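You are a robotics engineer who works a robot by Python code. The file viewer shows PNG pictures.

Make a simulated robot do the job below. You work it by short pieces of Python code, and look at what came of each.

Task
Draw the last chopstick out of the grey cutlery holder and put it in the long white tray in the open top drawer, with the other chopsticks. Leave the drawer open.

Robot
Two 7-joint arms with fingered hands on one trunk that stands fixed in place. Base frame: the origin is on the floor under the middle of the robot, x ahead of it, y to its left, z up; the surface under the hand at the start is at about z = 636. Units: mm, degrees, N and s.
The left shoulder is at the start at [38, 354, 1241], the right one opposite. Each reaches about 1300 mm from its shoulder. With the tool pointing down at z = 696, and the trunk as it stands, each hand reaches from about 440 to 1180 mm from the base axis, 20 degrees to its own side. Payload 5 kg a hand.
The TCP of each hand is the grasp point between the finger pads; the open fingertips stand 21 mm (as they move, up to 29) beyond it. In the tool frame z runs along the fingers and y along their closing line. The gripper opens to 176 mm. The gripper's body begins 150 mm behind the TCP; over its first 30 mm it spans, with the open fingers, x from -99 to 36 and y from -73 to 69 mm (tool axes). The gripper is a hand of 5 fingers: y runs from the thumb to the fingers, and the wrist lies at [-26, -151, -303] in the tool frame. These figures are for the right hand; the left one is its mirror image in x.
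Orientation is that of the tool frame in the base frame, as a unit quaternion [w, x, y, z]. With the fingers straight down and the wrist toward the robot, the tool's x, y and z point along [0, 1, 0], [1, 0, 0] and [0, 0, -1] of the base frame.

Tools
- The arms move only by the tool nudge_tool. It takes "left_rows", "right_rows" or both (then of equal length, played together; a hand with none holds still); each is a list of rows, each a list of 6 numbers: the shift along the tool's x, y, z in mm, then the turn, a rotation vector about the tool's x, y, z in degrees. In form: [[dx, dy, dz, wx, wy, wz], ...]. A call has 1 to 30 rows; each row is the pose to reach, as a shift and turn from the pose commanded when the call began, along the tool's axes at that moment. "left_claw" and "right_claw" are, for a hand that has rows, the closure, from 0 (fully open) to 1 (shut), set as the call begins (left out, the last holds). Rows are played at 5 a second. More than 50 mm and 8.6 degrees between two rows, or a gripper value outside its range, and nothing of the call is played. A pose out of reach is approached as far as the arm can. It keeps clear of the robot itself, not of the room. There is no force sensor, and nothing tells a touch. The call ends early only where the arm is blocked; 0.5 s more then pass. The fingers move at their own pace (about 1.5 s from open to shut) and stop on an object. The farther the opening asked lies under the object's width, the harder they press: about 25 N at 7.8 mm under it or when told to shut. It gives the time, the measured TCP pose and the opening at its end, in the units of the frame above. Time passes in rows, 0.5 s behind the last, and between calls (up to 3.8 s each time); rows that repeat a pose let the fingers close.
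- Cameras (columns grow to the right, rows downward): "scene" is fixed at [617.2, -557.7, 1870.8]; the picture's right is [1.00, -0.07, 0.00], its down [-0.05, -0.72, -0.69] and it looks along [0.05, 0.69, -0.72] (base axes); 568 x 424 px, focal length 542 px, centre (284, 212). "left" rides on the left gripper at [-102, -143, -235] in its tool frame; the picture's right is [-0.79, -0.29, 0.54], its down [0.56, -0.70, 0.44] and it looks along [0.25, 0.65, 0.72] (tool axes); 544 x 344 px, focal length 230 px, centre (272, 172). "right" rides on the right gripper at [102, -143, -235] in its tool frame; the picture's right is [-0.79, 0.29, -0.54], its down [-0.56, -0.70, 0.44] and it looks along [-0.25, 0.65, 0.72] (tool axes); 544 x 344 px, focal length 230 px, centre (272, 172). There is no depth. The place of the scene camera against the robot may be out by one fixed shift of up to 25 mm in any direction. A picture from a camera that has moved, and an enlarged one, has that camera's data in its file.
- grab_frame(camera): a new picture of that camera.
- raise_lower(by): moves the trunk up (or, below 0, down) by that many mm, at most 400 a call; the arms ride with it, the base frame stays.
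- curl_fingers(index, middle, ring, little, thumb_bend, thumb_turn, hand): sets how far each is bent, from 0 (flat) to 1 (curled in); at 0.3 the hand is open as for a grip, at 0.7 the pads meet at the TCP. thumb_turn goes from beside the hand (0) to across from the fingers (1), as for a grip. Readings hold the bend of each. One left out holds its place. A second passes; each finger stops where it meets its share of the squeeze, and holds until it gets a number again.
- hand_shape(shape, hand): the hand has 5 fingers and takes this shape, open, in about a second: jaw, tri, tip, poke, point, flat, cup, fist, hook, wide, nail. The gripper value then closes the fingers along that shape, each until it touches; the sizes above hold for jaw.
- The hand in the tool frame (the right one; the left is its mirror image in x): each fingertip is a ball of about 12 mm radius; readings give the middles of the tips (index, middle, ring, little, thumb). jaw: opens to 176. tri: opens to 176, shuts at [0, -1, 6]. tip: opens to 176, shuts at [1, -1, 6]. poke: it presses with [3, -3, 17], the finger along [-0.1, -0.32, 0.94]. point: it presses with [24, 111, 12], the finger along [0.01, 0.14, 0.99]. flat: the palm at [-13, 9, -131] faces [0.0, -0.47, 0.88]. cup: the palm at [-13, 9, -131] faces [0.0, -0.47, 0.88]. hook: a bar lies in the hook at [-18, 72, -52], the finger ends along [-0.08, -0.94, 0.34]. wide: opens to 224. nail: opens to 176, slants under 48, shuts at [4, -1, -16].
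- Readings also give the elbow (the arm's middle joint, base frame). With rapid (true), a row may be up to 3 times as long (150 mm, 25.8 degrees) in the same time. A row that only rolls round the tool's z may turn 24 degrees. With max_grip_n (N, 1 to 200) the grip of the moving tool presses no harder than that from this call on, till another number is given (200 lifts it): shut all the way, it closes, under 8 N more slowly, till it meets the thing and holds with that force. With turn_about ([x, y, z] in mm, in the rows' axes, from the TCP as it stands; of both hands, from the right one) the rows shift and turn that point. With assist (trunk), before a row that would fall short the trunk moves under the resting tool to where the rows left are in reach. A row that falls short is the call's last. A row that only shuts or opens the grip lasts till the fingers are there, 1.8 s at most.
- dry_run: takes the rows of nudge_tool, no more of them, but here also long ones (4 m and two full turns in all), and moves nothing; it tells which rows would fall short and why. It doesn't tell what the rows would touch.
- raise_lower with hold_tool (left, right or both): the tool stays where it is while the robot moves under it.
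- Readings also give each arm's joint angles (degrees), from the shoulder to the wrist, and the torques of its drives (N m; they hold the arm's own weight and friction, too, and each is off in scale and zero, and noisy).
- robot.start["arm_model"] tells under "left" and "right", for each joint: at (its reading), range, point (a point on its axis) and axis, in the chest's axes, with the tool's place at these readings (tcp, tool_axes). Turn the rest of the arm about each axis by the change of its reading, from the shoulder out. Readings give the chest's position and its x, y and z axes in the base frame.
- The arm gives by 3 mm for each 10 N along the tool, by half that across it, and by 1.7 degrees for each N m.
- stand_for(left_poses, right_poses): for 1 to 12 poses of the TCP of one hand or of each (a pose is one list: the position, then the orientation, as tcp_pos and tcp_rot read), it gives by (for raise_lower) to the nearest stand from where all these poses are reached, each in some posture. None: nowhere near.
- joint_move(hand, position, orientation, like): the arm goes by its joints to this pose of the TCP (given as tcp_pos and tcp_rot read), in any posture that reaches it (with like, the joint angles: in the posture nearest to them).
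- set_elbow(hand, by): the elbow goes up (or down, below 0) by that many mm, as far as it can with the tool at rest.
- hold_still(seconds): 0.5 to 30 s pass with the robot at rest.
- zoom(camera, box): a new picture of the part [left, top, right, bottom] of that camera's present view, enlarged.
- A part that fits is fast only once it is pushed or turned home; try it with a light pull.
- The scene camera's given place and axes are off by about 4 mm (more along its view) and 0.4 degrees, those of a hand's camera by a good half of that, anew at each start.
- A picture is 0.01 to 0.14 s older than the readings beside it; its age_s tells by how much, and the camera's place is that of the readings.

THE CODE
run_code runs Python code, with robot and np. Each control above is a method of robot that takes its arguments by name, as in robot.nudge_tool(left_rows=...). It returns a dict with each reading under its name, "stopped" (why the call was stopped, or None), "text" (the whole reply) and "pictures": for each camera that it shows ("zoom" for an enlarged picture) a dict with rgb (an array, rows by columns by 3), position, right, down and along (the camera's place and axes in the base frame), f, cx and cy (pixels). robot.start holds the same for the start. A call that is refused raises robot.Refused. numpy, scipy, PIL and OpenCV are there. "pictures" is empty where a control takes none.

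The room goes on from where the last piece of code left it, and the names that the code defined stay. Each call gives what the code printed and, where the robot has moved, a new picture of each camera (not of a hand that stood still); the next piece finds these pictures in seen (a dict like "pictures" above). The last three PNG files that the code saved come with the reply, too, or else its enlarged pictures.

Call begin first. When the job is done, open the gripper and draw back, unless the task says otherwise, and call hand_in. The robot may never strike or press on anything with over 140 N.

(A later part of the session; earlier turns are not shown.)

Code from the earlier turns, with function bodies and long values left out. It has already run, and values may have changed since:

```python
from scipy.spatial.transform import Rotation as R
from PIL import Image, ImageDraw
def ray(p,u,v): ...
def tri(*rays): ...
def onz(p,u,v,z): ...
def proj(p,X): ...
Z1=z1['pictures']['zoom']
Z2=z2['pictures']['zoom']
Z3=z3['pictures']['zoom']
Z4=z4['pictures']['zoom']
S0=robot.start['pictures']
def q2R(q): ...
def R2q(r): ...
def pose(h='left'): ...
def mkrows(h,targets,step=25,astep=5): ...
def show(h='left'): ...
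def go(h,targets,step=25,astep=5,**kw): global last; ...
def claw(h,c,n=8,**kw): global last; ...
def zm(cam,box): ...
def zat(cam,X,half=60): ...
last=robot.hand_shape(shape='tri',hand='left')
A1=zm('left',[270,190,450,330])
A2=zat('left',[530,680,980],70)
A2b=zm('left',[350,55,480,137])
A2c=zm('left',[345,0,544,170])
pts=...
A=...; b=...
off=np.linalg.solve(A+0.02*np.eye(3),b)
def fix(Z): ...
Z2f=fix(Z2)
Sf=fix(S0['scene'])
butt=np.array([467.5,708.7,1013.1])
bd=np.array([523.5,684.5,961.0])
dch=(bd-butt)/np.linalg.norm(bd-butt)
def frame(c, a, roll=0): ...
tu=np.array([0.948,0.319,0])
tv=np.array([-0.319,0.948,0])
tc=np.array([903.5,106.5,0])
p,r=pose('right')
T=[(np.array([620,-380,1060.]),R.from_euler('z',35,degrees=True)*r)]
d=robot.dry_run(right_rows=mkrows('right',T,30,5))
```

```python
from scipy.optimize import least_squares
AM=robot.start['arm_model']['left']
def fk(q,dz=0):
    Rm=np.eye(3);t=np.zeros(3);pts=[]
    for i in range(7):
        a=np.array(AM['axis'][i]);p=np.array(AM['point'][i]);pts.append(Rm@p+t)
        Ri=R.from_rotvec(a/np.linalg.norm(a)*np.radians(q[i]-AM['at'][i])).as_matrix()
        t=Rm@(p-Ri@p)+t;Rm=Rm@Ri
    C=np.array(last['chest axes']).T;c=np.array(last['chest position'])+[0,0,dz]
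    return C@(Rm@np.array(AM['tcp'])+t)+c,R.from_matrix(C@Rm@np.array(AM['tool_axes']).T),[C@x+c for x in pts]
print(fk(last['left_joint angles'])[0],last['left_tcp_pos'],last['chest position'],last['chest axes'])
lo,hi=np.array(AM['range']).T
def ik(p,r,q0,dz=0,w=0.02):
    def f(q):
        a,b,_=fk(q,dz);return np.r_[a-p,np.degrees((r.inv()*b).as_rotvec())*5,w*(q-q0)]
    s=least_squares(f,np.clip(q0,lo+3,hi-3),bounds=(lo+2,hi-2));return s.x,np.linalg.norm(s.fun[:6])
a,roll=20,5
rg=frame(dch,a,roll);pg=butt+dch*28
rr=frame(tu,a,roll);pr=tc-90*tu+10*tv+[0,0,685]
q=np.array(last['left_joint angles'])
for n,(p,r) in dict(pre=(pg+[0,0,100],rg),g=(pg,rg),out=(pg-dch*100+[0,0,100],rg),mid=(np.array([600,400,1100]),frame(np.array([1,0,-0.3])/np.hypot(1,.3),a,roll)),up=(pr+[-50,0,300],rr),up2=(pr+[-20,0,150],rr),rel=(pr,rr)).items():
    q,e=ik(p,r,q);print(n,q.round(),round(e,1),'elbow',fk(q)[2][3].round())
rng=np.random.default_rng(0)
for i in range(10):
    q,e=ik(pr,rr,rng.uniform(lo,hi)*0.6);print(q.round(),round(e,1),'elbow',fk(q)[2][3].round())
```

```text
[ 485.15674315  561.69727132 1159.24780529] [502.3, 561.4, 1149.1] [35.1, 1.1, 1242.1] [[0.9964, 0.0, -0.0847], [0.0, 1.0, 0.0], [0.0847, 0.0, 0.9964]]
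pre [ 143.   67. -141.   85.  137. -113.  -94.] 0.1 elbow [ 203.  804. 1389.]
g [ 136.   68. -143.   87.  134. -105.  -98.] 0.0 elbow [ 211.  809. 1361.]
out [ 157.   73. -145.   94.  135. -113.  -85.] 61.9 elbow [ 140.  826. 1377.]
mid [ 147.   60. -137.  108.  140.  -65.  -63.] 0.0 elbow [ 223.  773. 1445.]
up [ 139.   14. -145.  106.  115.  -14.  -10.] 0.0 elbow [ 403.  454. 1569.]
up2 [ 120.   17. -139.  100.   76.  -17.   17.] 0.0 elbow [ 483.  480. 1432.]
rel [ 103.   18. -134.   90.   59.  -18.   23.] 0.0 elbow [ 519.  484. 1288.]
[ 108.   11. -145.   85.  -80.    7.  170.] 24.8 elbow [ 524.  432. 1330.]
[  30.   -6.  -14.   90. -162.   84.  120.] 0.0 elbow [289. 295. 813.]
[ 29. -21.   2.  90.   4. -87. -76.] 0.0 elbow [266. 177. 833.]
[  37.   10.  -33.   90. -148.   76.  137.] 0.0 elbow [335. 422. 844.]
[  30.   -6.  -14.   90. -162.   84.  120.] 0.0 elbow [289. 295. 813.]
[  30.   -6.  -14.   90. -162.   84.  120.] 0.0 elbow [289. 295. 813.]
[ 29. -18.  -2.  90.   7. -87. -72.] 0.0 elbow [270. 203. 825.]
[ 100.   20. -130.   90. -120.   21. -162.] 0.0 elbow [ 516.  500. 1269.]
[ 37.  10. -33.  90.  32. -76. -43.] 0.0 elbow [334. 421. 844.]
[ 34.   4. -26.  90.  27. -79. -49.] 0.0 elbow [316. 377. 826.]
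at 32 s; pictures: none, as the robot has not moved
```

```python
p0,r0=pose()
for dz in (100,200,280):
  for a,roll in ((20,0),(25,-10),(30,0)):
    print('dz',dz,'a',a,roll)
    rg=frame(dch,a,roll);pg=butt+dch*28
    rr=frame(tu,a,roll);pr=tc-90*tu+10*tv+[0,0,685]
    q=np.array(last['left_joint angles'])
    for n,(p,r) in dict(now=(p0,r0),pre=(pg+[0,0,60],rg),g=(pg,rg),out=(pg-dch*100+[0,0,80],rg),mid=(np.array([600,400,1100]),frame(np.array([1,0,-0.3])/np.hypot(1,.3),a,roll)),up=(pr+[-50,0,250],rr),rel=(pr,rr)).items():
        q,e=ik(p,r,q,dz);print('  ',n,q.round(),round(e,1),'elbow',fk(q,dz)[2][3].round())
```

```text
dz 100 a 20 0
   now [  11.   61.   29.  136.   75. -102.   22.] 0.0 elbow [  94.  802. 1124.]
   pre [  96.   74.  -94.   84.  125. -113.  -90.] 0.1 elbow [ 206.  826. 1344.]
   g [  92.   74.  -96.   83.  123. -108.  -94.] 0.0 elbow [ 210.  825. 1331.]
   out [ 147.   78. -145.   91.  133. -113.  -92.] 8.1 elbow [ 137.  839. 1425.]
   mid [ 138.   65. -137.  111.  137.  -57.  -67.] 0.0 elbow [ 226.  796. 1486.]
   up [  99.   35. -109.  107.   62.  -37.    9.] 0.0 elbow [ 467.  611. 1364.]
   rel [  79.   26. -112.   84.   50.  -23.    7.] 0.0 elbow [ 480.  546. 1208.]
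dz 100 a 25 -10
   now [  11.   61.   29.  136.   75. -102.   22.] 0.0 elbow [  94.  802. 1124.]
   pre [ -53.  107.   44.   80.  141. -104. -100.] 0.0 elbow [ 193.  826. 1410.]
   g [ -58.  108.   42.   79.  141.  -99. -105.] 0.0 elbow [ 206.  823. 1399.]
   out [ -27.   99.   29.   86.  139. -113.  -94.] 0.0 elbow [ 114.  845. 1407.]
   mid [-37. 109.  36. 113. 143. -50. -75.] 0.0 elbow [ 178.  821. 1459.]
   up [-64. 145.  41. 114. 162.  16. -86.] 45.1 elbow [ 440.  622. 1474.]
   rel [-64. 145.  29. 111. 135.  15. -60.] 223.6 elbow [ 438.  627. 1468.]
dz 100 a 30 0
   now [  11.   61.   29.  136.   75. -102.   22.] 0.0 elbow [  94.  802. 1124.]
   pre [ -44.  104.   40.   89.  133. -100. -102.] 0.0 elbow [ 165.  833. 1417.]
   g [ -49.  105.   38.   88.  133.  -94. -105.] 0.0 elbow [ 176.  832. 1408.]
   out [ -21.   95.   31.   94.  130. -113.  -94.] 0.0 elbow [  92.  851. 1385.]
   mid [-35. 111.  37. 118. 130. -49. -67.] 0.0 elbow [ 184.  814. 1476.]
   up [-64. 145.  39. 115. 162.  18. -92.] 83.9 elbow [ 440.  622. 1473.]
   rel [-64. 145.  31. 112. 156.  14. -86.] 229.3 elbow [ 438.  626. 1469.]
dz 200 a 20 0
   now [ -2.  53.  31. 138.  65. -96.  16.] 0.0 elbow [  39.  766. 1156.]
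   pre [ -64.  111.   46.   82.  132.  -97. -103.] 0.0 elbow [ 236.  812. 1494.]
   g [ -64.  116.   35.   80.  137.  -89. -109.] 0.0 elbow [ 267.  795. 1502.]
   out [ -46.  100.   40.   91.  128. -107.  -97.] 0.0 elbow [ 142.  842. 1493.]
   mid [-55. 114.  47. 111. 131. -51. -69.] 0.0 elbow [ 244.  801. 1537.]
   up [-64. 145.  36. 112. 162.   9. -85.] 110.4 elbow [ 439.  624. 1572.]
   rel [-64. 145.  27. 111. 139.  11. -65.] 302.4 elbow [ 438.  628. 1568.]
dz 200 a 25 -10
   now [ -2.  53.  31. 138.  65. -96.  16.] 0.0 elbow [  39.  766. 1156.]
   pre [ -64.  108.   44.   78.  141.  -96. -107.] 0.0 elbow [ 215.  821. 1485.]
   g [ -64.  114.   33.   76.  147.  -89. -115.] 0.0 elbow [ 251.  805. 1494.]
   out [ -46.   97.   40.   86.  135. -107.  -99.] 0.0 elbow [ 120.  848. 1474.]
   mid [-54. 107.  44. 113. 138. -44. -79.] 0.0 elbow [ 194.  826. 1508.]
   up [-64. 145.  36. 115. 160.  16. -84.] 98.3 elbow [ 439.  624. 1572.]
   rel [-64. 145.  25. 111. 128.  16. -55.] 302.1 elbow [ 437.  629. 1567.]
dz 200 a 30 0
   now [ -2.  53.  31. 138.  65. -96.  16.] 0.0 elbow [  39.  766. 1156.]
   pre [ -57.  105.   43.   88.  131.  -92. -107.] 0.0 elbow [ 182.  832. 1490.]
   g [ -63.  107.   42.   86.  132.  -86. -111.] 0.0 elbow [ 202.  826. 1481.]
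   out [ -50.   92.   52.   95.  125. -106.  -99.] 0.0 elbow [  90.  853. 1451.]
   mid [-60. 106.  54. 118. 118. -46. -65.] 0.0 elbow [ 197.  826. 1497.]
   up [-64. 145.  39. 116.   7. -19.  65.] 111.3 elbow [ 439.  622. 1573.]
   rel [-64. 145.  26. 112. -36. -15. 105.] 305.5 elbow [ 437.  628. 1567.]
dz 280 a 20 0
   now [-11.  49.  29. 138.  57. -88.  12.] 0.0 elbow [ -12.  742. 1208.]
   pre [  46.   66.  -45.   79.  105. -113.  -95.] 0.1 elbow [ 207.  802. 1372.]
   g [  44.   64.  -47.   76.  103. -110.  -98.] 0.0 elbow [ 212.  792. 1351.]
   out [  45.   79.  -44.   90.  115. -113.  -93.] 0.0 elbow [ 136.  840. 1446.]
   mid [ 43.  63. -40. 109. 100. -75. -57.] 0.0 elbow [ 216.  788. 1346.]
   up [ 40.  25. -50.  98.  41. -61. -28.] 0.0 elbow [ 330.  538. 1159.]
   rel [ 38.  14. -55.  61.  48. -35. -49.] 0.0 elbow [ 327.  449. 1124.]
dz 280 a 25 -10
   now [-11.  49.  29. 138.  57. -88.  12.] 0.0 elbow [ -12.  742. 1208.]
   pre [ -64.  116.   28.   75.  151.  -87. -118.] 0.1 elbow [ 269.  795. 1580.]
   g [ -64.  124.   13.   74.  162.  -78. -129.] 11.7 elbow [ 316.  764. 1595.]
   out [ -36.  120.   -5.   85.  159.  -86. -125.] 0.0 elbow [ 225.  788. 1689.]
   mid [ -48.  118.   22.  111.  162.  -32. -104.] 0.0 elbow [ 253.  789. 1647.]
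   up [-64. 145.  31. 114. 146.  17. -71.] 154.9 elbow [ 438.  626. 1649.]
   rel [-64. 145.  22. 111. 125.  17. -52.] 367.4 elbow [ 437.  630. 1646.]
dz 280 a 30 0
   now [-11.  49.  29. 138.  57. -88.  12.] 0.0 elbow [ -12.  742. 1208.]
   pre [ -64.  108.   40.   85.  133.  -84. -113.] 0.0 elbow [ 211.  823. 1561.]
   g [ -64.  115.   27.   82.  142.  -75. -121.] 0.0 elbow [ 260.  800. 1576.]
   out [ -45.   94.   36.   94.  125.  -97. -105.] 0.0 elbow [ 101.  851. 1537.]
   mid [-58. 111.  41. 117. 122. -35. -73.] 0.0 elbow [ 227.  813. 1591.]
   up [-64. 145.  32. 115. 162.  17. -92.] 164.0 elbow [ 439.  625. 1650.]
   rel [-64. 145.  23. 112. 138.  15. -69.] 369.6 elbow [ 437.  629. 1646.]
at 32 s; pictures: none, as the robot has not moved
```

```python
qn=np.array([20,45,0,110,60,-70,0.])
for dz in (0,150):
  for a in (20,):
   for roll in (0,15,30,45,60,75,90):
    rg=frame(dch,a,roll);pg=butt+dch*26
    out=[]
    for n,p in dict(g=pg,out=pg-dch*60+[0,0,100]).items():
        q,e=ik(p,rg,qn,dz);out.append(f"{n} {q.round()} e{e:.0f} elb{fk(q,dz)[2][3].round()}")
    print(dz,a,roll,'wrist',(pg+rg.apply([26,-151,-303])).round(),*out)
```

```text
0 20 0 wrist [ 665.  788. 1271.] g [ -43.  113.   35.   84.  138. -105.  -99.] e0 elb[ 213.  808. 1362.] out [ -19.  117.   17.   85.  146. -113.  -99.] e0 elb[ 162.  796. 1442.]
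0 20 15 wrist [ 650.  706. 1293.] g [ -38.  114.   33.   94.  128. -102.  -97.] e0 elb[ 208.  803. 1384.] out [ -18.  115.   24.   95.  133. -113.  -96.] e0 elb[ 153.  802. 1434.]
0 20 30 wrist [ 621.  625. 1298.] g [-34. 116.  30. 105. 117. -99. -95.] e0 elb[ 205.  797. 1406.] out [ -17.  114.   28.  105.  122. -113.  -95.] e0 elb[ 146.  805. 1431.]
0 20 45 wrist [ 578.  551. 1287.] g [-31. 118.  27. 115. 106. -96. -92.] e0 elb[ 207.  788. 1427.] out [ -14.  114.   27.  116.  112. -111.  -94.] e0 elb[ 137.  803. 1441.]
0 20 60 wrist [ 525.  489. 1259.] g [-30. 121.  24. 125.  95. -94. -87.] e0 elb[ 215.  774. 1449.] out [ -11.  116.   24.  127.  102. -109.  -94.] e0 elb[ 129.  798. 1456.]
0 20 75 wrist [ 466.  443. 1216.] g [-30. 126.  19. 135.  81. -92. -80.] e0 elb[ 236.  754. 1470.] out [  -8.  118.   19.  138.   90. -107.  -92.] e0 elb[ 122.  791. 1472.]
0 20 90 wrist [ 404.  416. 1162.] g [ 128.   67. -142.  142.   59. -113.  -81.] e2 elb[ 233.  805. 1339.] out [ -13.  120.   18.  142.   80. -108.  -91.] e29 elb[ 144.  782. 1480.]
150 20 0 wrist [ 665.  788. 1271.] g [  59.   71.  -58.   82.  113. -113.  -92.] e0 elb[ 205.  818. 1299.] out [ -36.  108.   29.   88.  135. -106.  -98.] e0 elb[ 170.  826. 1498.]
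150 20 15 wrist [ 650.  706. 1293.] g [  59.   72.  -58.   93.  102. -113.  -91.] e0 elb[ 202.  819. 1301.] out [ -31.  109.   27.   99.  125. -103.  -97.] e0 elb[ 165.  823. 1516.]
150 20 30 wrist [ 621.  625. 1298.] g [  61.   72.  -60.  104.   92. -113.  -90.] e0 elb[ 202.  820. 1305.] out [ -27.  110.   24.  109.  114. -101.  -94.] e0 elb[ 162.  818. 1534.]
150 20 45 wrist [ 578.  551. 1287.] g [  64.   72.  -67.  114.   80. -113.  -88.] e0 elb[ 203.  820. 1311.] out [-25. 112.  22. 120. 103. -98. -91.] e0 elb[ 164.  812. 1552.]
150 20 60 wrist [ 525.  489. 1259.] g [  69.   72.  -79.  123.   68. -113.  -87.] e0 elb[ 208.  820. 1320.] out [-24. 115.  18. 130.  91. -96. -86.] e0 elb[ 173.  801. 1574.]
150 20 75 wrist [ 466.  443. 1216.] g [  78.   72.  -97.  130.   54. -113.  -84.] e0 elb[ 221.  817. 1333.] out [-26. 120.  14. 140.  77. -95. -80.] e0 elb[ 197.  782. 1598.]
150 20 90 wrist [ 404.  416. 1162.] g [  90.   68. -121.  135.   40. -113.  -79.] e0 elb[ 250.  807. 1356.] out [-36. 127.  13. 142.  65. -97. -71.] e26 elb[ 263.  747. 1606.]
at 32 s; pictures: none, as the robot has not moved
```

```python
Z1f=fix(Z1)
print('rim pts',tri(ray(A1,290,38),ray(Z1f,337,246),ray(Z3,316,57)), tri(ray(A1,175,213),ray(Z1f,249,118)))
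for z in (970,980):
    print(z,[list(onz(A1,u,v,z)[:2]) for u,v in [(141,190),(175,213),(225,236),(240,243),(255,245),(270,232),(282,195),(310,60)]])
a,roll=22,0
rg=frame(dch,a,roll);pg=butt+dch*24-rg.apply([0,0,3])
for n,t in dict(index=[-15,27,6.5],middle=[15,27,6.5],thumb=[0,-27,5],midshut=[15,15,6.5]).items(): print(n,(pg+rg.apply(t)).round())
ppre=pg-rg.apply([0,0,70])
print(ppre)
print(robot.dry_run(left_rows=mkrows('left',[(ppre+[0,0,60],rg),(ppre,rg),(pg,rg),(pg-dch*60+[0,0,40],rg),(pg-dch*90+[0,0,80],rg)],step=60,astep=12))['text'])
```

```text
rim pts (array([604.5, 589.8, 979.1]), [1.6, 2.3, 1.6]) (array([542.9, 722.3, 981.5]), [5.6, 5.6])
970 [[np.float64(565.5), np.float64(741.9)], [np.float64(540.3), np.float64(724.1)], [np.float64(513.3), np.float64(697.7)], [np.float64(505.7), np.float64(690.4)], [np.float64(501.0), np.float64(681.9)], [np.float64(503.9), np.float64(669.1)], [np.float64(520.0), np.float64(650.5)], [np.float64(588.6), np.float64(586.4)]]
980 [[np.float64(562.3), np.float64(738.1)], [np.float64(537.8), np.float64(720.7)], [np.float64(511.3), np.float64(695.0)], [np.float64(504.0), np.float64(687.9)], [np.float64(499.3), np.float64(679.6)], [np.float64(502.2), np.float64(667.1)], [np.float64(517.9), np.float64(649.0)], [np.float64(584.9), np.float64(586.4)]]
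index [459. 683. 999.]
middle [486. 671. 989.]
thumb [494. 726. 996.]
midshut [490. 682. 989.]
[ 505.51361937  692.27268592 1066.74220904]
every row is in reach
left fingertips at the last pose, as now bent (base frame): [[393.0, 703.0, 1138.0], [419.0, 691.0, 1129.0], [492.0, 710.0, 1218.0], [514.0, 703.0, 1223.0], [434.0, 761.0, 1135.0]]
at 32 s; pictures: scene
```

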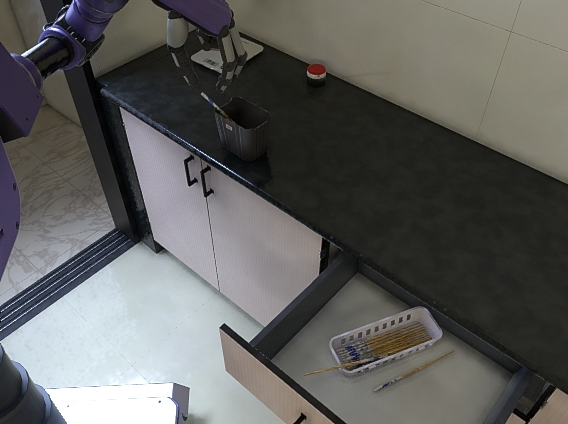

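```python
a,roll=25,-10
rg=frame(dch,a,roll);pg=butt+dch*23-rg.apply([0,0,3])
for n,t in dict(index=[-15,27,6.5],middle=[15,27,6.5],thumb=[0,-27,5],midshut=[15,15,6.5]).items(): print(n,(pg+rg.apply(t)).round())
ppre=pg-rg.apply([0,0,60])
T=[(ppre+[0,0,70],rg),(ppre,rg)]
d=robot.dry_run(left_rows=mkrows('left',T+[(pg,rg),(pg-dch*60+[0,0,40],rg),(pg-dch*90+[0,0,80],rg)],step=60,astep=12));print(d['text'])
if 'short' not in d['text']:
    go('left',T[:1],20,4)
    if last['stopped'] is None: go('left',T[1:],12,4,left_claw=0.82)
    B1=zat('left',pg,50)
```

```text
index [ 461.  681. 1002.]
middle [488. 671. 994.]
thumb [491. 727. 993.]
midshut [492. 683. 993.]
every row is in reach
left fingertips at the last pose, as now bent (base frame): [[396.0, 700.0, 1143.0], [423.0, 691.0, 1134.0], [493.0, 730.0, 1220.0], [515.0, 727.0, 1225.0], [430.0, 762.0, 1131.0]]
{'t': 38.4, 'stopped': None, 'left_tcp_pos': [501.0, 703.8, 1130.1], 'left_tcp_rot': [0.048, 0.976, -0.151, -0.147], 'left_width': 43.4, 'left_elbow': [180.1, 814.7, 1370.3], 'left_joint angles': [144.2, 70.4, -139.5, 76.8, 147.3, -115.6, -91.6]}
{'t': 40.8, 'stopped': None, 'left_tcp_pos': [503.2, 705.0, 1057.0], 'left_tcp_rot': [0.043, 0.976, -0.156, -0.145], 'left_width': 30.4, 'left_elbow': [182.8, 825.5, 1329.3], 'left_joint angles': [132.0, 74.1, -129.3, 78.9, 141.4, -112.5, -93.2]}
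at 41 s; pictures: scene, left, 048_zoom.png
```

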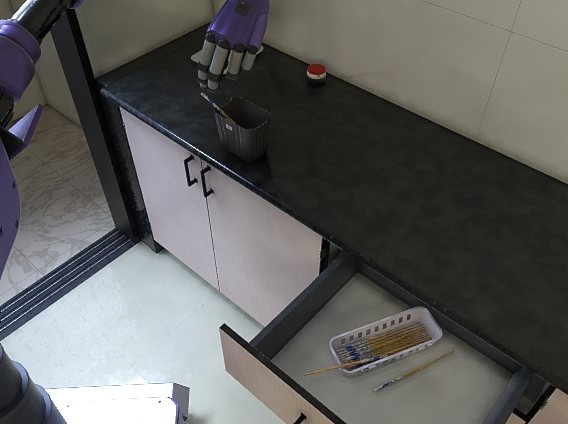

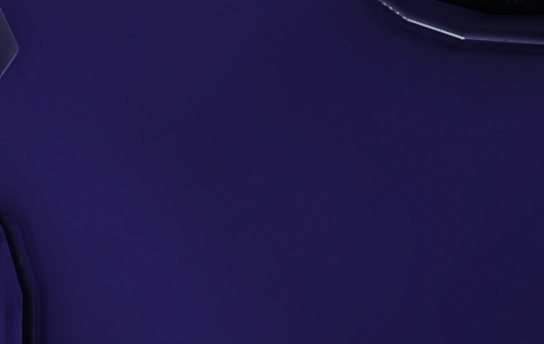

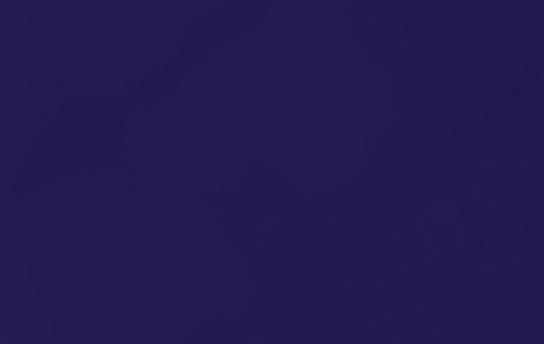

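```python
print(ppre,R2q(rg),last['left_joint torques'])
last=robot.raise_lower(by=200,hold_tool='left');show();print(last['text'][-400:])
```

```text
[ 502.42371891  704.40900607 1058.21289733] [0.04457709780429406, 0.9761880101682232, -0.15375760522638846, -0.14638459615068006] [38.88, -32.88, 29.23, -4.84, 5.33, -2.96, 0.15]
{'t': 44.5, 'stopped': None, 'left_tcp_pos': [505.0, 705.4, 1056.7], 'left_tcp_rot': [0.044, 0.976, -0.156, -0.146], 'left_width': 30.4, 'left_elbow': [210.1, 814.7, 1486.5], 'left_joint angles': [111.7, 70.5, -134.1, 75.7, 140.8, -97.1, -107.9]}
 101.2, 0.2], [-74.4, 98.1, -31.6], [0.0, -101.2, 3.8]]
right_joint angles: [61.4, 67.0, -37.6, 126.0, 83.3, -81.3, 18.0]
right_joint torques: [49.04, 17.2, 43.45, 1.53, -1.22, 5.61, -0.29]
right_elbow: [225.1, -804.8, 1362.5]
trunk travel left (down, up): [-600.0, 201.0]
chest position: [21.8, -0.1, 1442.1]
chest axes: [[0.9997, -0.0001, -0.0234], [0.0001, 1.0, -0.0001], [0.0234, 0.0001, 0.9997]]
at 44 s; pictures: scene, right
```

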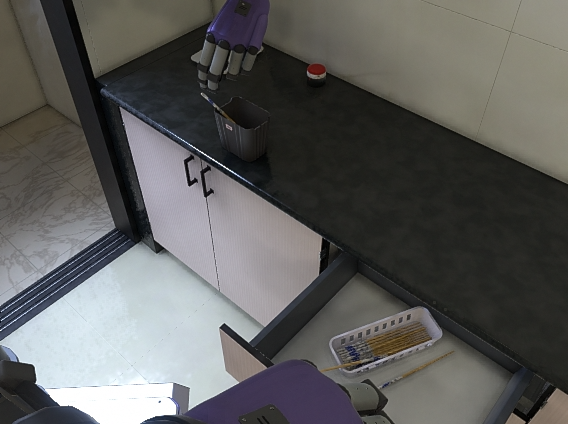

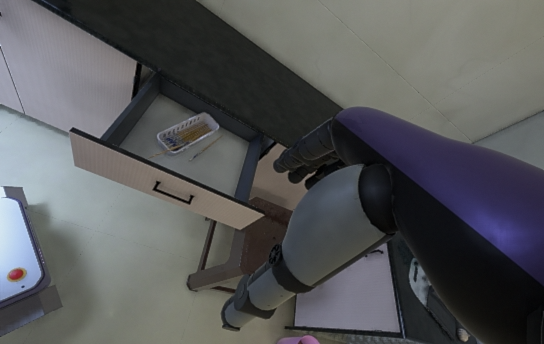

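```python
f=robot.grab_frame(camera='left')['pictures']['left'];Image.fromarray(f['rgb']).save('l.png')
B1=zat('left',pg,50);Image.fromarray(B1['rgb']).save('l2.png')
print(proj(B1,butt),proj(B1,bd))
Bs=zm('scene',[170,50,270,125]);Image.fromarray(Bs['rgb']).save('s.png')
p,r=pose();print([proj(fix(Bs),p+r.apply(t)) for t in last['left_fingertips']],proj(fix(Bs),butt))
```

```text
[309.5 144.2] [209.4 245. ]
[array([196.1, 190.9]), array([254.3, 216.1]), array([391.1,   8.9]), array([ 4.417e+02, -4.000e-01]), array([266. , 149.6])] [179.4 242.9]
at 44 s; pictures: l.png, l2.png, s.png
```

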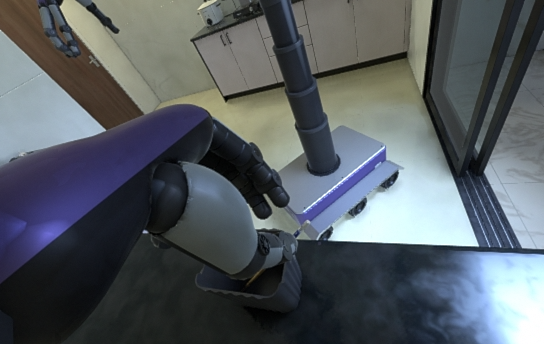

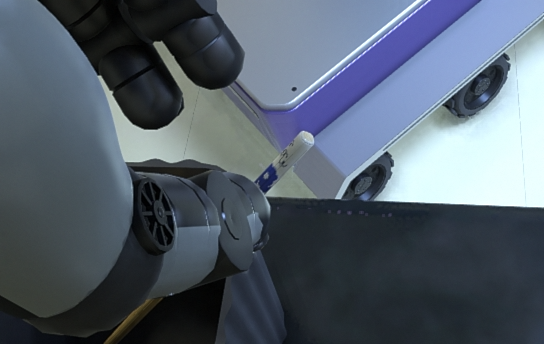

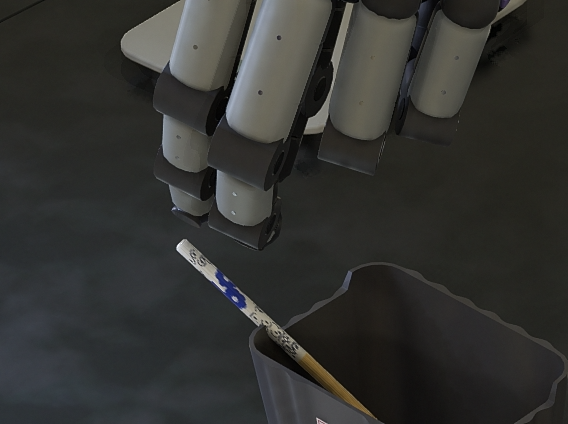

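```python
p,r=pose();print([proj(B1,p+r.apply(t)) for t in last['left_fingertips']])
print('butt 3 views',tri(ray(A1,222,321),ray(A2,254,279),ray(B1,306,139)),tri(ray(fix(Bs),182,244),ray(B1,306,139)))
go('left',[(pg-rg.apply([0,0,22]),rg)],8,3)
B2=zat('left',pg,40)
Bs2=zm('scene',[170,65,270,140])
p,r=pose();print(proj(B2,butt),proj(B2,bd),[proj(B2,p+r.apply(t)) for t in last['left_fingertips']])
```

```text
[array([215.2,  65.3]), array([155.7, 104.1]), array([-99.7, 157.9]), array([-186.1,  196.7]), array([230.7, 218. ])]
butt 3 views (array([ 467.2,  707.5, 1015.3]), [0.7, 0.5, 0.4]) (array([ 468.1,  706.5, 1014. ]), [0.9, 0.9])
{'t': 46.0, 'stopped': None, 'left_tcp_pos': [490.2, 701.2, 1022.8], 'left_tcp_rot': [0.044, 0.976, -0.153, -0.146], 'left_width': 30.4, 'left_elbow': [193.8, 825.6, 1457.2], 'left_joint angles': [103.0, 73.0, -125.0, 77.3, 137.2, -96.1, -106.6]}
[319.7 131. ] [190.8 268.7] [array([258.4,  51.7]), array([184.3, 100. ]), array([-130.9,  163.7]), array([-238. ,  211.4]), array([278. , 240.4])]
at 46 s; pictures: scene, left, 058_zoom.png, 059_zoom.png
```

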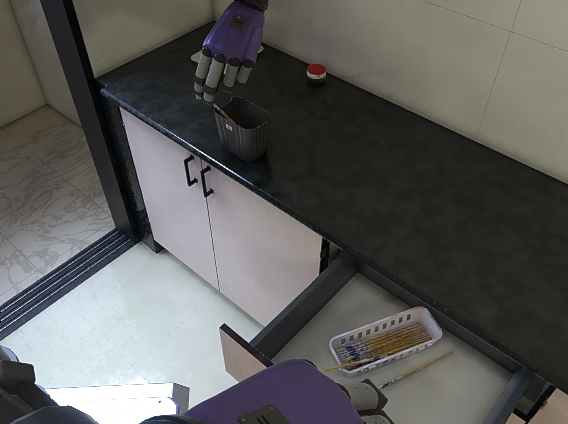

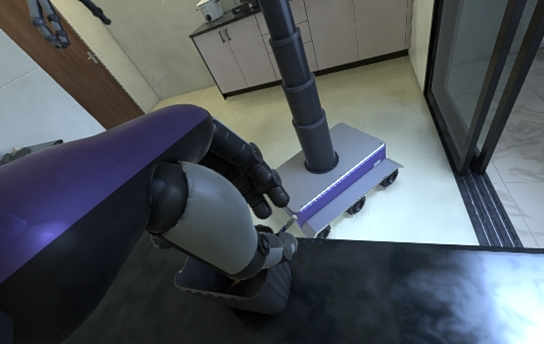

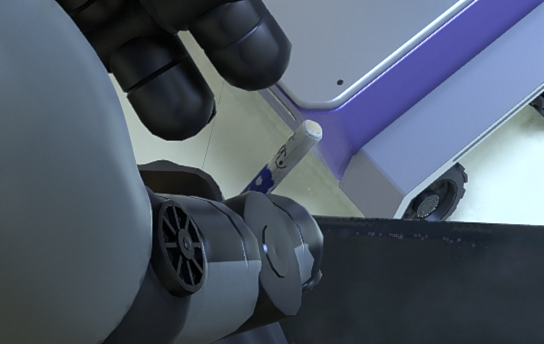

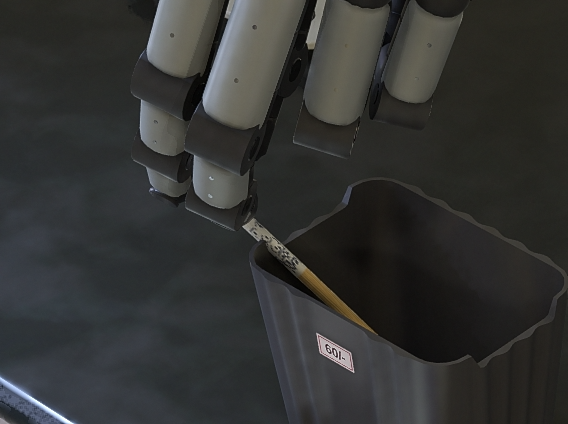

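```python
butt=np.array([467.6,707.8,1014.0])
pg=butt+dch*23.5-rg.apply([0,0,2.5])
go('left',[(pg,rg)],6,3);print(pg)
B3=zat('left',pg,40)
Bs3=zm('scene',[170,65,270,140])
p,r=pose();print(proj(B3,butt),r.inv().apply(butt-p))
```

```text
{'t': 49.5, 'stopped': None, 'left_tcp_pos': [484.6, 701.2, 1001.2], 'left_tcp_rot': [0.044, 0.976, -0.153, -0.147], 'left_width': 30.4, 'left_elbow': [197.0, 823.7, 1443.0], 'left_joint angles': [98.6, 73.5, -121.4, 77.2, 136.1, -95.2, -107.1]}
[ 484.75262971  700.81622636 1001.12146926]
[321.8 129.5] [-21.02833252   0.27015897  -7.35773373]
at 49 s; pictures: scene, left, 063_zoom.png, 064_zoom.png
```

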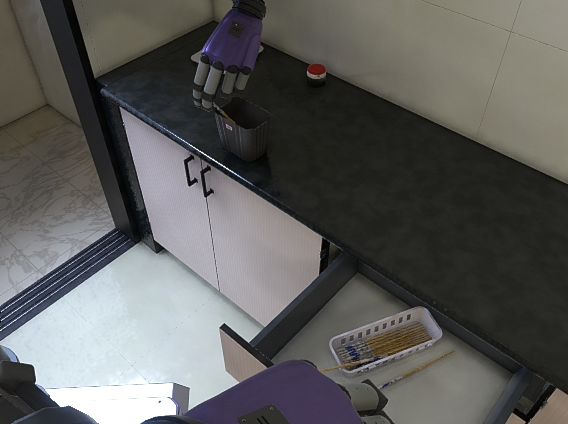

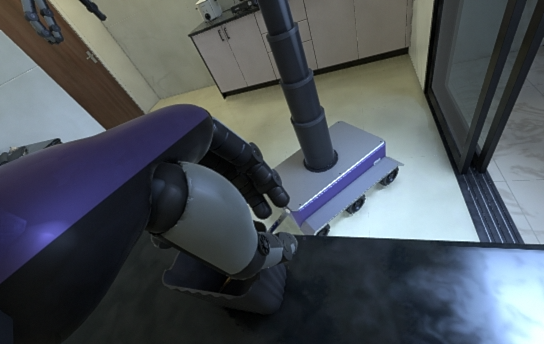

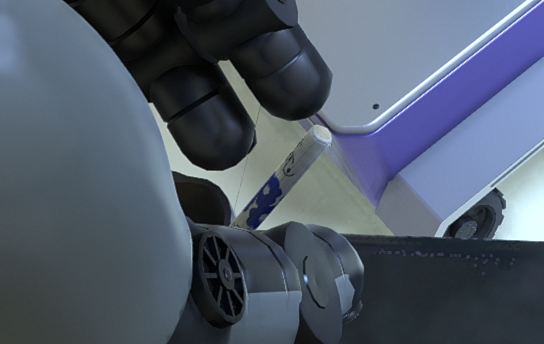

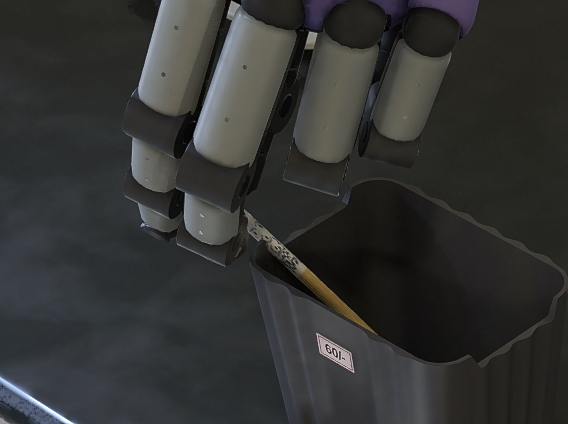

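```python
claw('left',1.0,n=10,max_grip_n=12);show()
B4=zat('left',pg,40)
Bs4=zm('scene',[170,65,270,140])
```

```text
1.0 2.3 [0.7, 0.7, 1.0, 1.0, 0.69, 1.0] [[-14.7, 9.9, 6.1], [14.7, 13.5, 7.5], [43.9, -6.8, -113.7], [65.0, -8.7, -122.9], [0.7, -13.3, 5.1]]
{'t': 52.6, 'stopped': None, 'left_tcp_pos': [483.5, 699.6, 1000.9], 'left_tcp_rot': [0.044, 0.976, -0.153, -0.147], 'left_width': 2.3, 'left_elbow': [194.5, 823.5, 1444.3], 'left_joint angles': [98.6, 73.6, -121.4, 77.3, 136.0, -95.1, -107.2]}
at 53 s; pictures: scene, left, 068_zoom.png, 069_zoom.png
```

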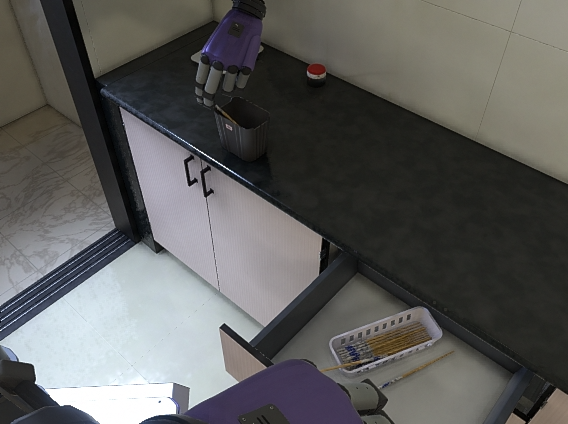

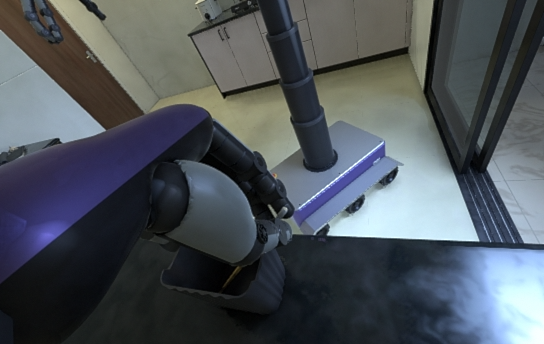

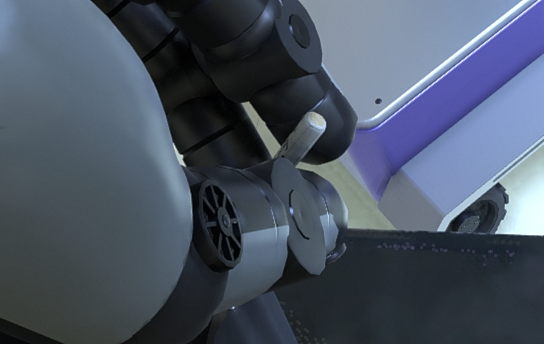

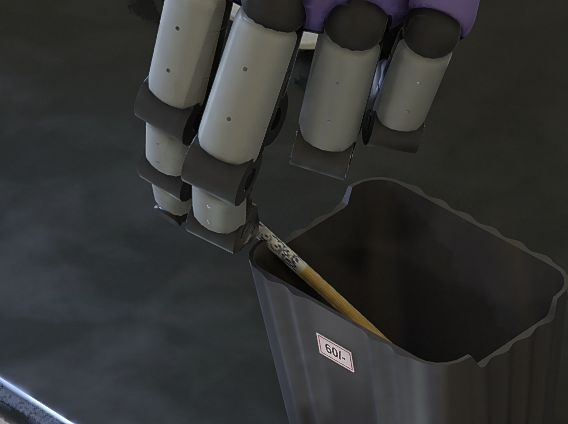

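```python
p,r=pose()
go('left',[(p-dch*40+[0,0,15],None)],7,3)
print(last['left_fingertips'])
B5=zm('left',[160,170,360,320])
Bs5=zm('scene',[150,40,290,145])
```

```text
{'t': 54.6, 'stopped': None, 'left_tcp_pos': [456.2, 714.3, 1042.3], 'left_tcp_rot': [0.043, 0.977, -0.151, -0.143], 'left_width': 2.5, 'left_elbow': [153.8, 838.9, 1446.2], 'left_joint angles': [101.9, 78.8, -118.9, 81.8, 133.4, -99.0, -103.9]}
[[-14.7, 9.9, 6.1], [14.6, 13.0, 5.8], [43.9, -6.8, -113.7], [65.0, -8.7, -122.9], [0.5, -13.4, 4.6]]
at 55 s; pictures: scene, left, 072_zoom.png, 073_zoom.png
```

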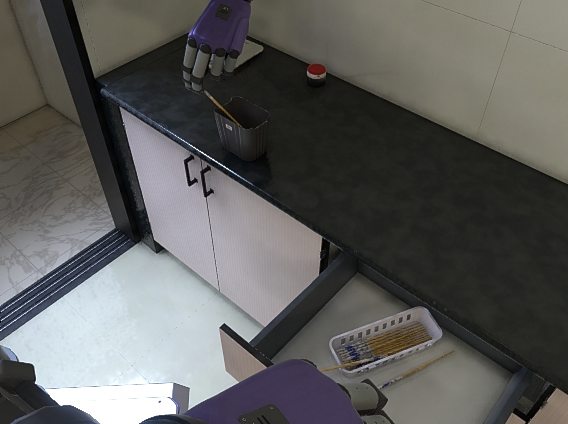

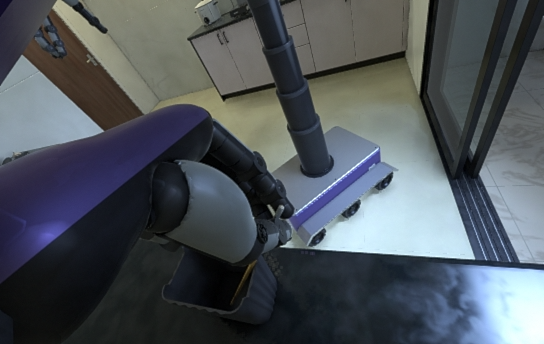

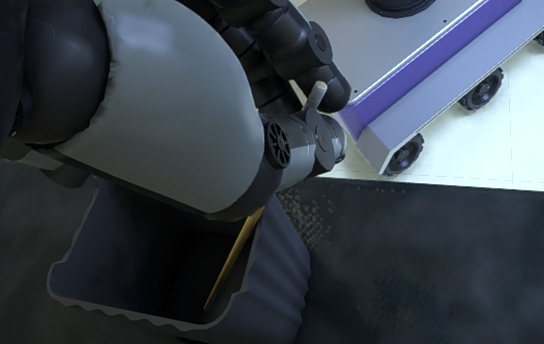

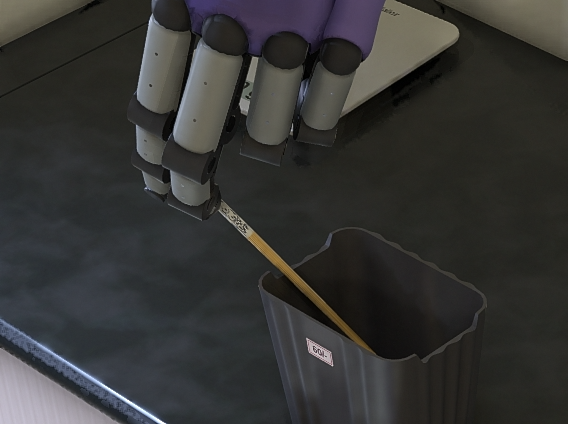

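```python
p,r=pose()
T=[(p-dch*20+[0,0,50],None),(p-dch*20+[0,0,130],None)]
d=robot.dry_run(left_rows=mkrows('left',T,12,3));print(d['text'])
if 'short' not in d['text']:
    go('left',T,12,3)
    print(last['left_fingertips'])
    B6=zm('left',[160,170,360,320])
    Bs6=zm('scene',[150,20,290,125])
```

```text
every row is in reach
left fingertips at the last pose, as now bent (base frame): [[425.0, 715.0, 1185.0], [452.0, 703.0, 1177.0], [519.0, 717.0, 1281.0], [542.0, 713.0, 1284.0], [446.0, 732.0, 1179.0]]
{'t': 57.6, 'stopped': None, 'left_tcp_pos': [443.7, 720.6, 1186.3], 'left_tcp_rot': [0.043, 0.977, -0.151, -0.145], 'left_width': 1.4, 'left_elbow': [118.2, 846.0, 1463.7], 'left_joint angles': [113.7, 82.7, -114.4, 85.1, 134.4, -111.4, -93.0]}
[[-14.7, 9.9, 6.1], [14.9, 11.7, 5.6], [43.9, -6.8, -113.7], [65.0, -8.7, -122.9], [-0.7, -10.8, 4.7]]
at 58 s; pictures: scene, left, 077_zoom.png, 078_zoom.png
```

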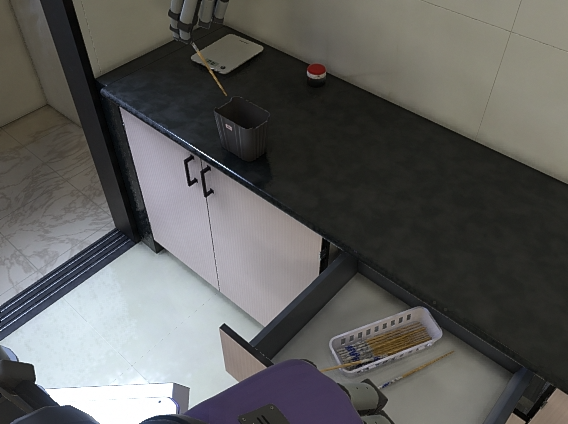

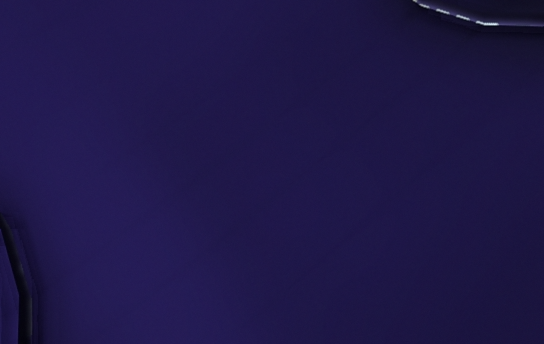

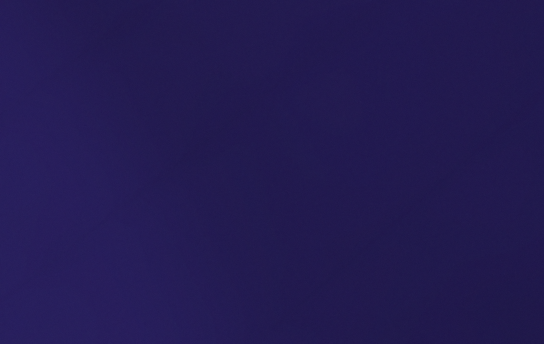

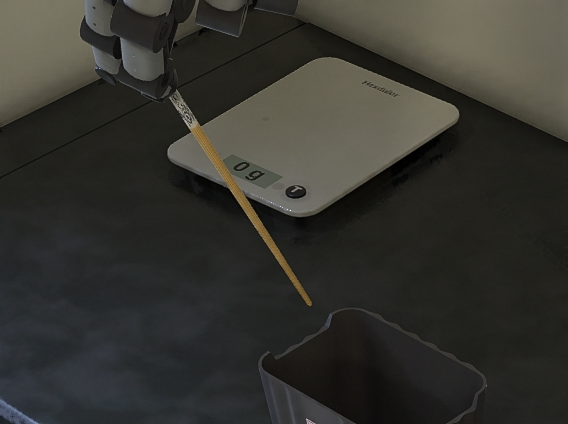

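```python
last=robot.hold_still(seconds=2);show();print(last['left_fingertips'],last['left_bend'])
Bs7=zm('scene',[150,20,290,125])
Bs7b=zm('scene',[155,5,225,57])
p,r=pose()
# where the tip would be at 215 mm from the TCP
o,d=ray(fix(Bs6),309,304);b=(p-o)@d;c=np.linalg.norm(p-o)**2-215**2-b*b
for s in (b-np.sqrt(-c),b+np.sqrt(-c)): print((o+d*s).round(),r.inv().apply(o+d*s-p).round())
```

```text
{'t': 59.6, 'stopped': None, 'left_tcp_pos': [443.6, 720.6, 1186.0], 'left_tcp_rot': [0.043, 0.977, -0.151, -0.146], 'left_width': 1.2, 'left_elbow': [117.7, 845.9, 1467.1], 'left_joint angles': [113.6, 82.6, -114.4, 85.0, 134.4, -111.5, -93.0]}
[[-14.6, 8.7, 5.6], [14.9, 11.7, 5.6], [43.9, -6.8, -113.7], [65.0, -8.7, -122.9], [-0.2, -11.1, 3.7]] [0.7, 0.7, 1.0, 1.0, 0.71, 1.0]
[ 544.  545. 1113.] [165. 129.  47.]
[533. 726. 991.] [133. -56. 159.]
at 60 s; pictures: scene, 081_zoom.png, 082_zoom.png
```

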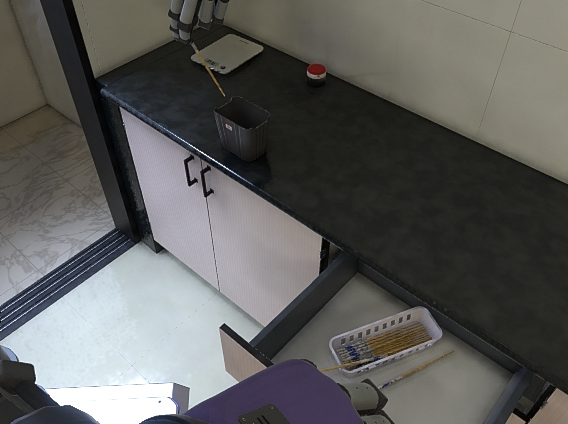

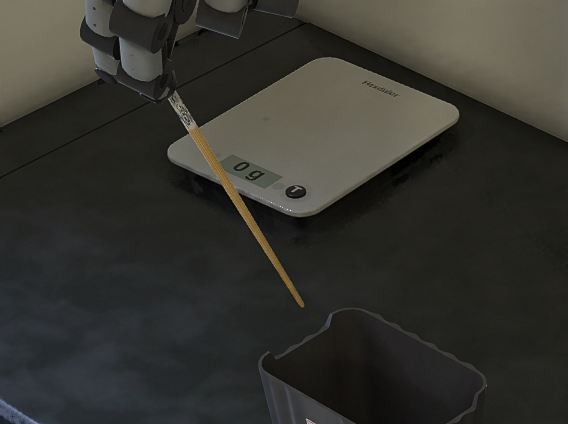

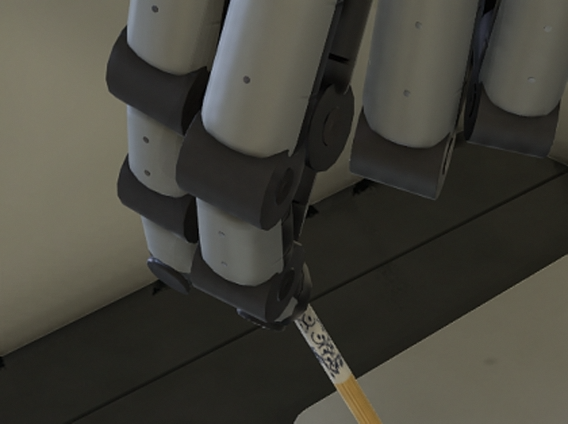

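```python
last=robot.raise_lower(by=190,hold_tool='left');show();print(last['left_fingertips'])
B8=zm('left',[160,170,400,344])
B8b=zm('left',[235,185,315,255])
Bs8=zm('scene',[150,20,290,125])
```

```text
{'t': 63.0, 'stopped': None, 'left_tcp_pos': [444.6, 719.5, 1185.5], 'left_tcp_rot': [0.043, 0.977, -0.151, -0.147], 'left_width': 1.2, 'left_elbow': [155.1, 836.8, 1634.2], 'left_joint angles': [98.6, 78.2, -122.2, 80.6, 133.7, -95.3, -108.0]}
[[-14.6, 8.7, 5.6], [14.9, 11.7, 5.6], [43.9, -6.8, -113.7], [65.0, -8.7, -122.9], [0.4, -11.9, 3.3]]
at 63 s; pictures: scene, right, 085_zoom.png, 086_zoom.png, 087_zoom.png
```

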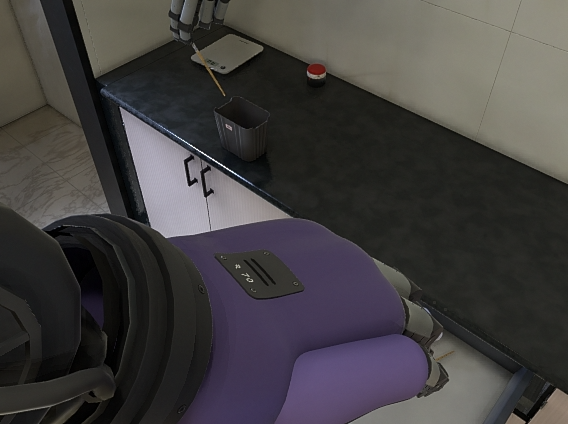

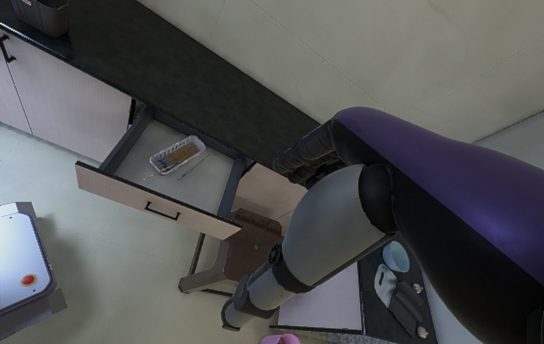

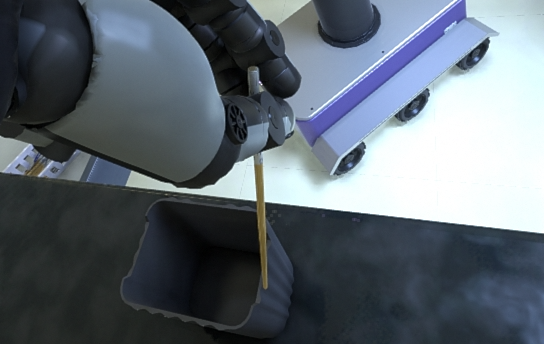

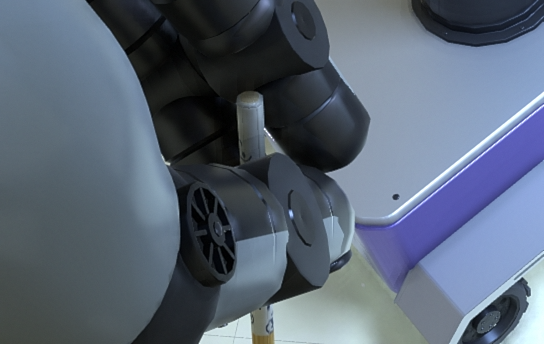

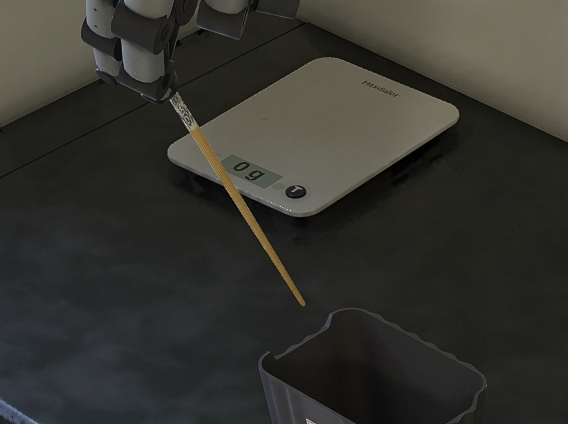

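```python
p,r=pose()
tip,e1=tri(ray(B8,266,288),ray(fix(Bs8),303,305));bo,e2=tri(ray(B8,258.5,164),ray(fix(Bs8),194,129))
print(tip,e1,bo,e2,np.linalg.norm(tip-bo))
tt=r.inv().apply(tip-p);bt=r.inv().apply(bo-p);c=(tt-bt)/np.linalg.norm(tt-bt);print(tt,bt,c,'butt',bt-80*c)
print(proj(B8b,p+r.apply(bt-80*c)))
for n,t in zip('im  t',last['left_fingertips']):
    t=np.array(t);s=(t-bt)@c;print(n,s+80,np.linalg.norm(t-bt-s*c),(bt+s*c).round(1))
```

```text
[528.7 731.7 986.5] [0.1, 0.1] [ 469.9  719.8 1130.8] [0.3, 0.3] 156.27392616812313
[127.41835993 -60.86582453 163.95902829] [ 37.9521597  -14.44344377  44.53414989] [ 0.57249602 -0.29705775  0.7642022 ] butt [ -7.84752163   9.32117617 -16.60202622]
[247.9 111.3]
i 13.285595539251133 19.036931039453904 [-0.2  5.4 -6.4]
m 29.28305478224693 12.591315028197183 [8.9 0.6 5.8]
  -39.78831500009181 103.83932211681157 [-30.6  21.1 -47. ]
  -34.17489957845493 125.55022766562223 [-27.4  19.5 -42.7]
t 26.234760358744566 15.039545460165092 [7.2 1.5 3.4]
at 63 s; pictures: none, as the robot has not moved
```

```python
gp=bt-53*c   # grip point on the stick, tool frame
def ori(cdir,roll,c=None):
    c=globals()['c'] if c is None else c
    w=np.array([26,-151,-303.]);up=w-(w@c)*c;up/=np.linalg.norm(up)
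    Tm=np.c_[c,np.cross(up,c),up]
    cd=np.array(cdir,float);cd/=np.linalg.norm(cd);U=np.array([0,0,1.])-cd[2]*cd;U/=np.linalg.norm(U)
    Bm=np.c_[cd,np.cross(U,cd),U]
    return R.from_rotvec(cd*np.radians(roll))*R.from_matrix(Bm@Tm.T)
Tm_=np.array([tu,tv,[0,0,1]])
for roll in (0,-15,-25):
    rr=ori(tu+[0,0,-0.08],roll);pr=tc-92*tu+10*tv+[0,0,682]-rr.apply(gp)
    print('roll',roll,'tcp',pr.round())
    for n,t in dict(index=[-15,9,6],middle=[15,12,6],thumb=[0,-12,4],idxDIP=[-15,22,-25],midDIP=[15,25,-25],idxPIP=[-15,45,-55],thumbIP=[0,-35,-30],thumbMCP=[0,-60,-85],wrist=[26,-151,-303],cam=[-102,-143,-235]).items():
        X=pr+rr.apply(t);print('  ',n,X.round(),(Tm_@(X-tc)).round())
    for dz in (0,-200,-390):
        q,e=ik(pr,rr,np.array([40,20,-40,90,30,-60,-30.]),dz);print('  dz',dz,q.round(),round(e),fk(q,dz)[2][3].round())
```

```text
roll 0 tcp [805.  89. 683.]
   index [795.  93. 667.] [-107.   21.  667.]
   middle [819.  76. 676.] [-90.  -2. 676.]
   thumb [809. 100. 688.] [-92.  24. 688.]
   idxDIP [775.  68. 678.] [-134.    4.  678.]
   midDIP [799.  52. 688.] [-117.  -19.  688.]
   idxPIP [755.  37. 683.] [-163.  -19.  683.]
   thumbIP [791. 101. 725.] [-108.   30.  725.]
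   thumbMCP [762.  92. 777.] [-139.   32.  777.]
   wrist [665.  42. 988.] [-247.   15.  988.]
   cam [602. 129. 891.] [-279.  118.  891.]
  dz 0 [ 40. -11. -61.  19.  20. -35. -72.] 0 [ 351.  227. 1273.]
  dz -200 [ 42.   8. -67.  68.  24. -67. -61.] 0 [ 371.  389. 1071.]
  dz -390 [ 50.  12. -64.  85.  31. -85. -59.] 0 [416. 428. 937.]
roll -15 tcp [805.  89. 681.]
   index [797.  88. 665.] [-107.   17.  665.]
   middle [819.  75. 680.] [-90.  -3. 680.]
   thumb [808. 101. 684.] [-92.  25. 684.]
   idxDIP [776.  67. 680.] [-134.    3.  680.]
   midDIP [799.  54. 695.] [-116.  -17.  695.]
   idxPIP [755.  36. 690.] [-163.  -19.  690.]
   thumbIP [788. 110. 719.] [-109.   40.  719.]
   thumbMCP [754. 114. 769.] [-139.   55.  769.]
   wrist [640. 113. 977.] [-248.   91.  977.]
   cam [585. 172. 856.] [-281.  164.  856.]
  dz 0 [ 35.   2. -66.  39.  27. -28. -67.] 0 [ 326.  338. 1231.]
  dz -200 [ 38.  15. -64.  76.  25. -54. -58.] 0 [ 337.  454. 1052.]
  dz -390 [ 45.  19. -60.  94.  32. -72. -55.] 0 [378. 488. 912.]
roll -25 tcp [805.  89. 680.]
   index [798.  85. 664.] [-107.   13.  664.]
   middle [820.  75. 682.] [-89.  -3. 682.]
   thumb [808. 101. 681.] [-93.  25. 681.]
   idxDIP [776.  66. 681.] [-134.    2.  681.]
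   midDIP [798.  56. 699.] [-116.  -14.  699.]
   idxPIP [756.  37. 695.] [-162.  -18.  695.]
   thumbIP [785. 115. 713.] [-109.   46.  713.]
   thumbMCP [749. 127. 760.] [-140.   68.  760.]
   wrist [623. 158. 959.] [-249.  138.  959.]
   cam [574. 196. 827.] [-284.  189.  827.]
  dz 0 [ 35.   7. -72.  43.  35. -17. -64.] 0 [ 322.  382. 1229.]
  dz -200 [ 34.  19. -62.  79.  27. -44. -57.] 0 [ 312.  489. 1043.]
  dz -390 [ 41.  23. -57.  97.  32. -62. -54.] 0 [347. 523. 896.]
at 63 s; pictures: none, as the robot has not moved
```

```python
def plane(P,a,b):
    o,d1=ray(P,*a);_,d2=ray(P,*b);n=np.cross(d1,d2);return o,n/np.linalg.norm(n)
def hit(pl,ry):
    o,n=pl;o2,d=ry;return o2+d*((o-o2)@n)/(d@n)
p5=np.array([456.2,714.3,1042.3]);r5=q2R([0.043,0.977,-0.151,-0.143])
pls=plane(fix(Bs5),(222,205),(375,353));pll=plane(B5,(320,86),(205,308))
tip5=hit(pls,ray(B5,205,308));bu5=hit(pls,ray(B5,320,86));bo5=hit(pll,ray(fix(Bs5),248,233))
print(tip5,bu5,bo5,np.linalg.norm(tip5-bu5));print(r5.inv().apply(np.array([tip5,bu5,bo5])-p5).round(1),r5.inv().apply((tip5-bu5)/np.linalg.norm(tip5-bu5)))
print(last['left_joint torques'])
last=robot.hold_still(seconds=2);print(last['left_fingertips'])
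Bs9=zm('scene',[150,20,290,125]);B9=zm('left',[160,170,400,344])
```

```text
[596.6002855  676.32417543 884.625279  ] [ 443.52744728  715.05897635 1059.45683582] [ 492.78565426  701.40605706 1001.56573401] 235.5796083377661
[[182.  -23.7 111.1]
 [-16.4   5.  -12.7]
 [ 48.2  -3.3  28.7]] [ 0.84190442 -0.12192123  0.52567305]
[36.44, -7.27, 26.5, -1.14, 4.68, -4.35, 0.22]
[[-14.6, 8.7, 5.6], [16.2, 11.7, 6.8], [43.9, -6.8, -113.7], [65.0, -8.7, -122.9], [0.4, -11.9, 3.3]]
at 65 s; pictures: scene, 090_zoom.png, 091_zoom.png
```

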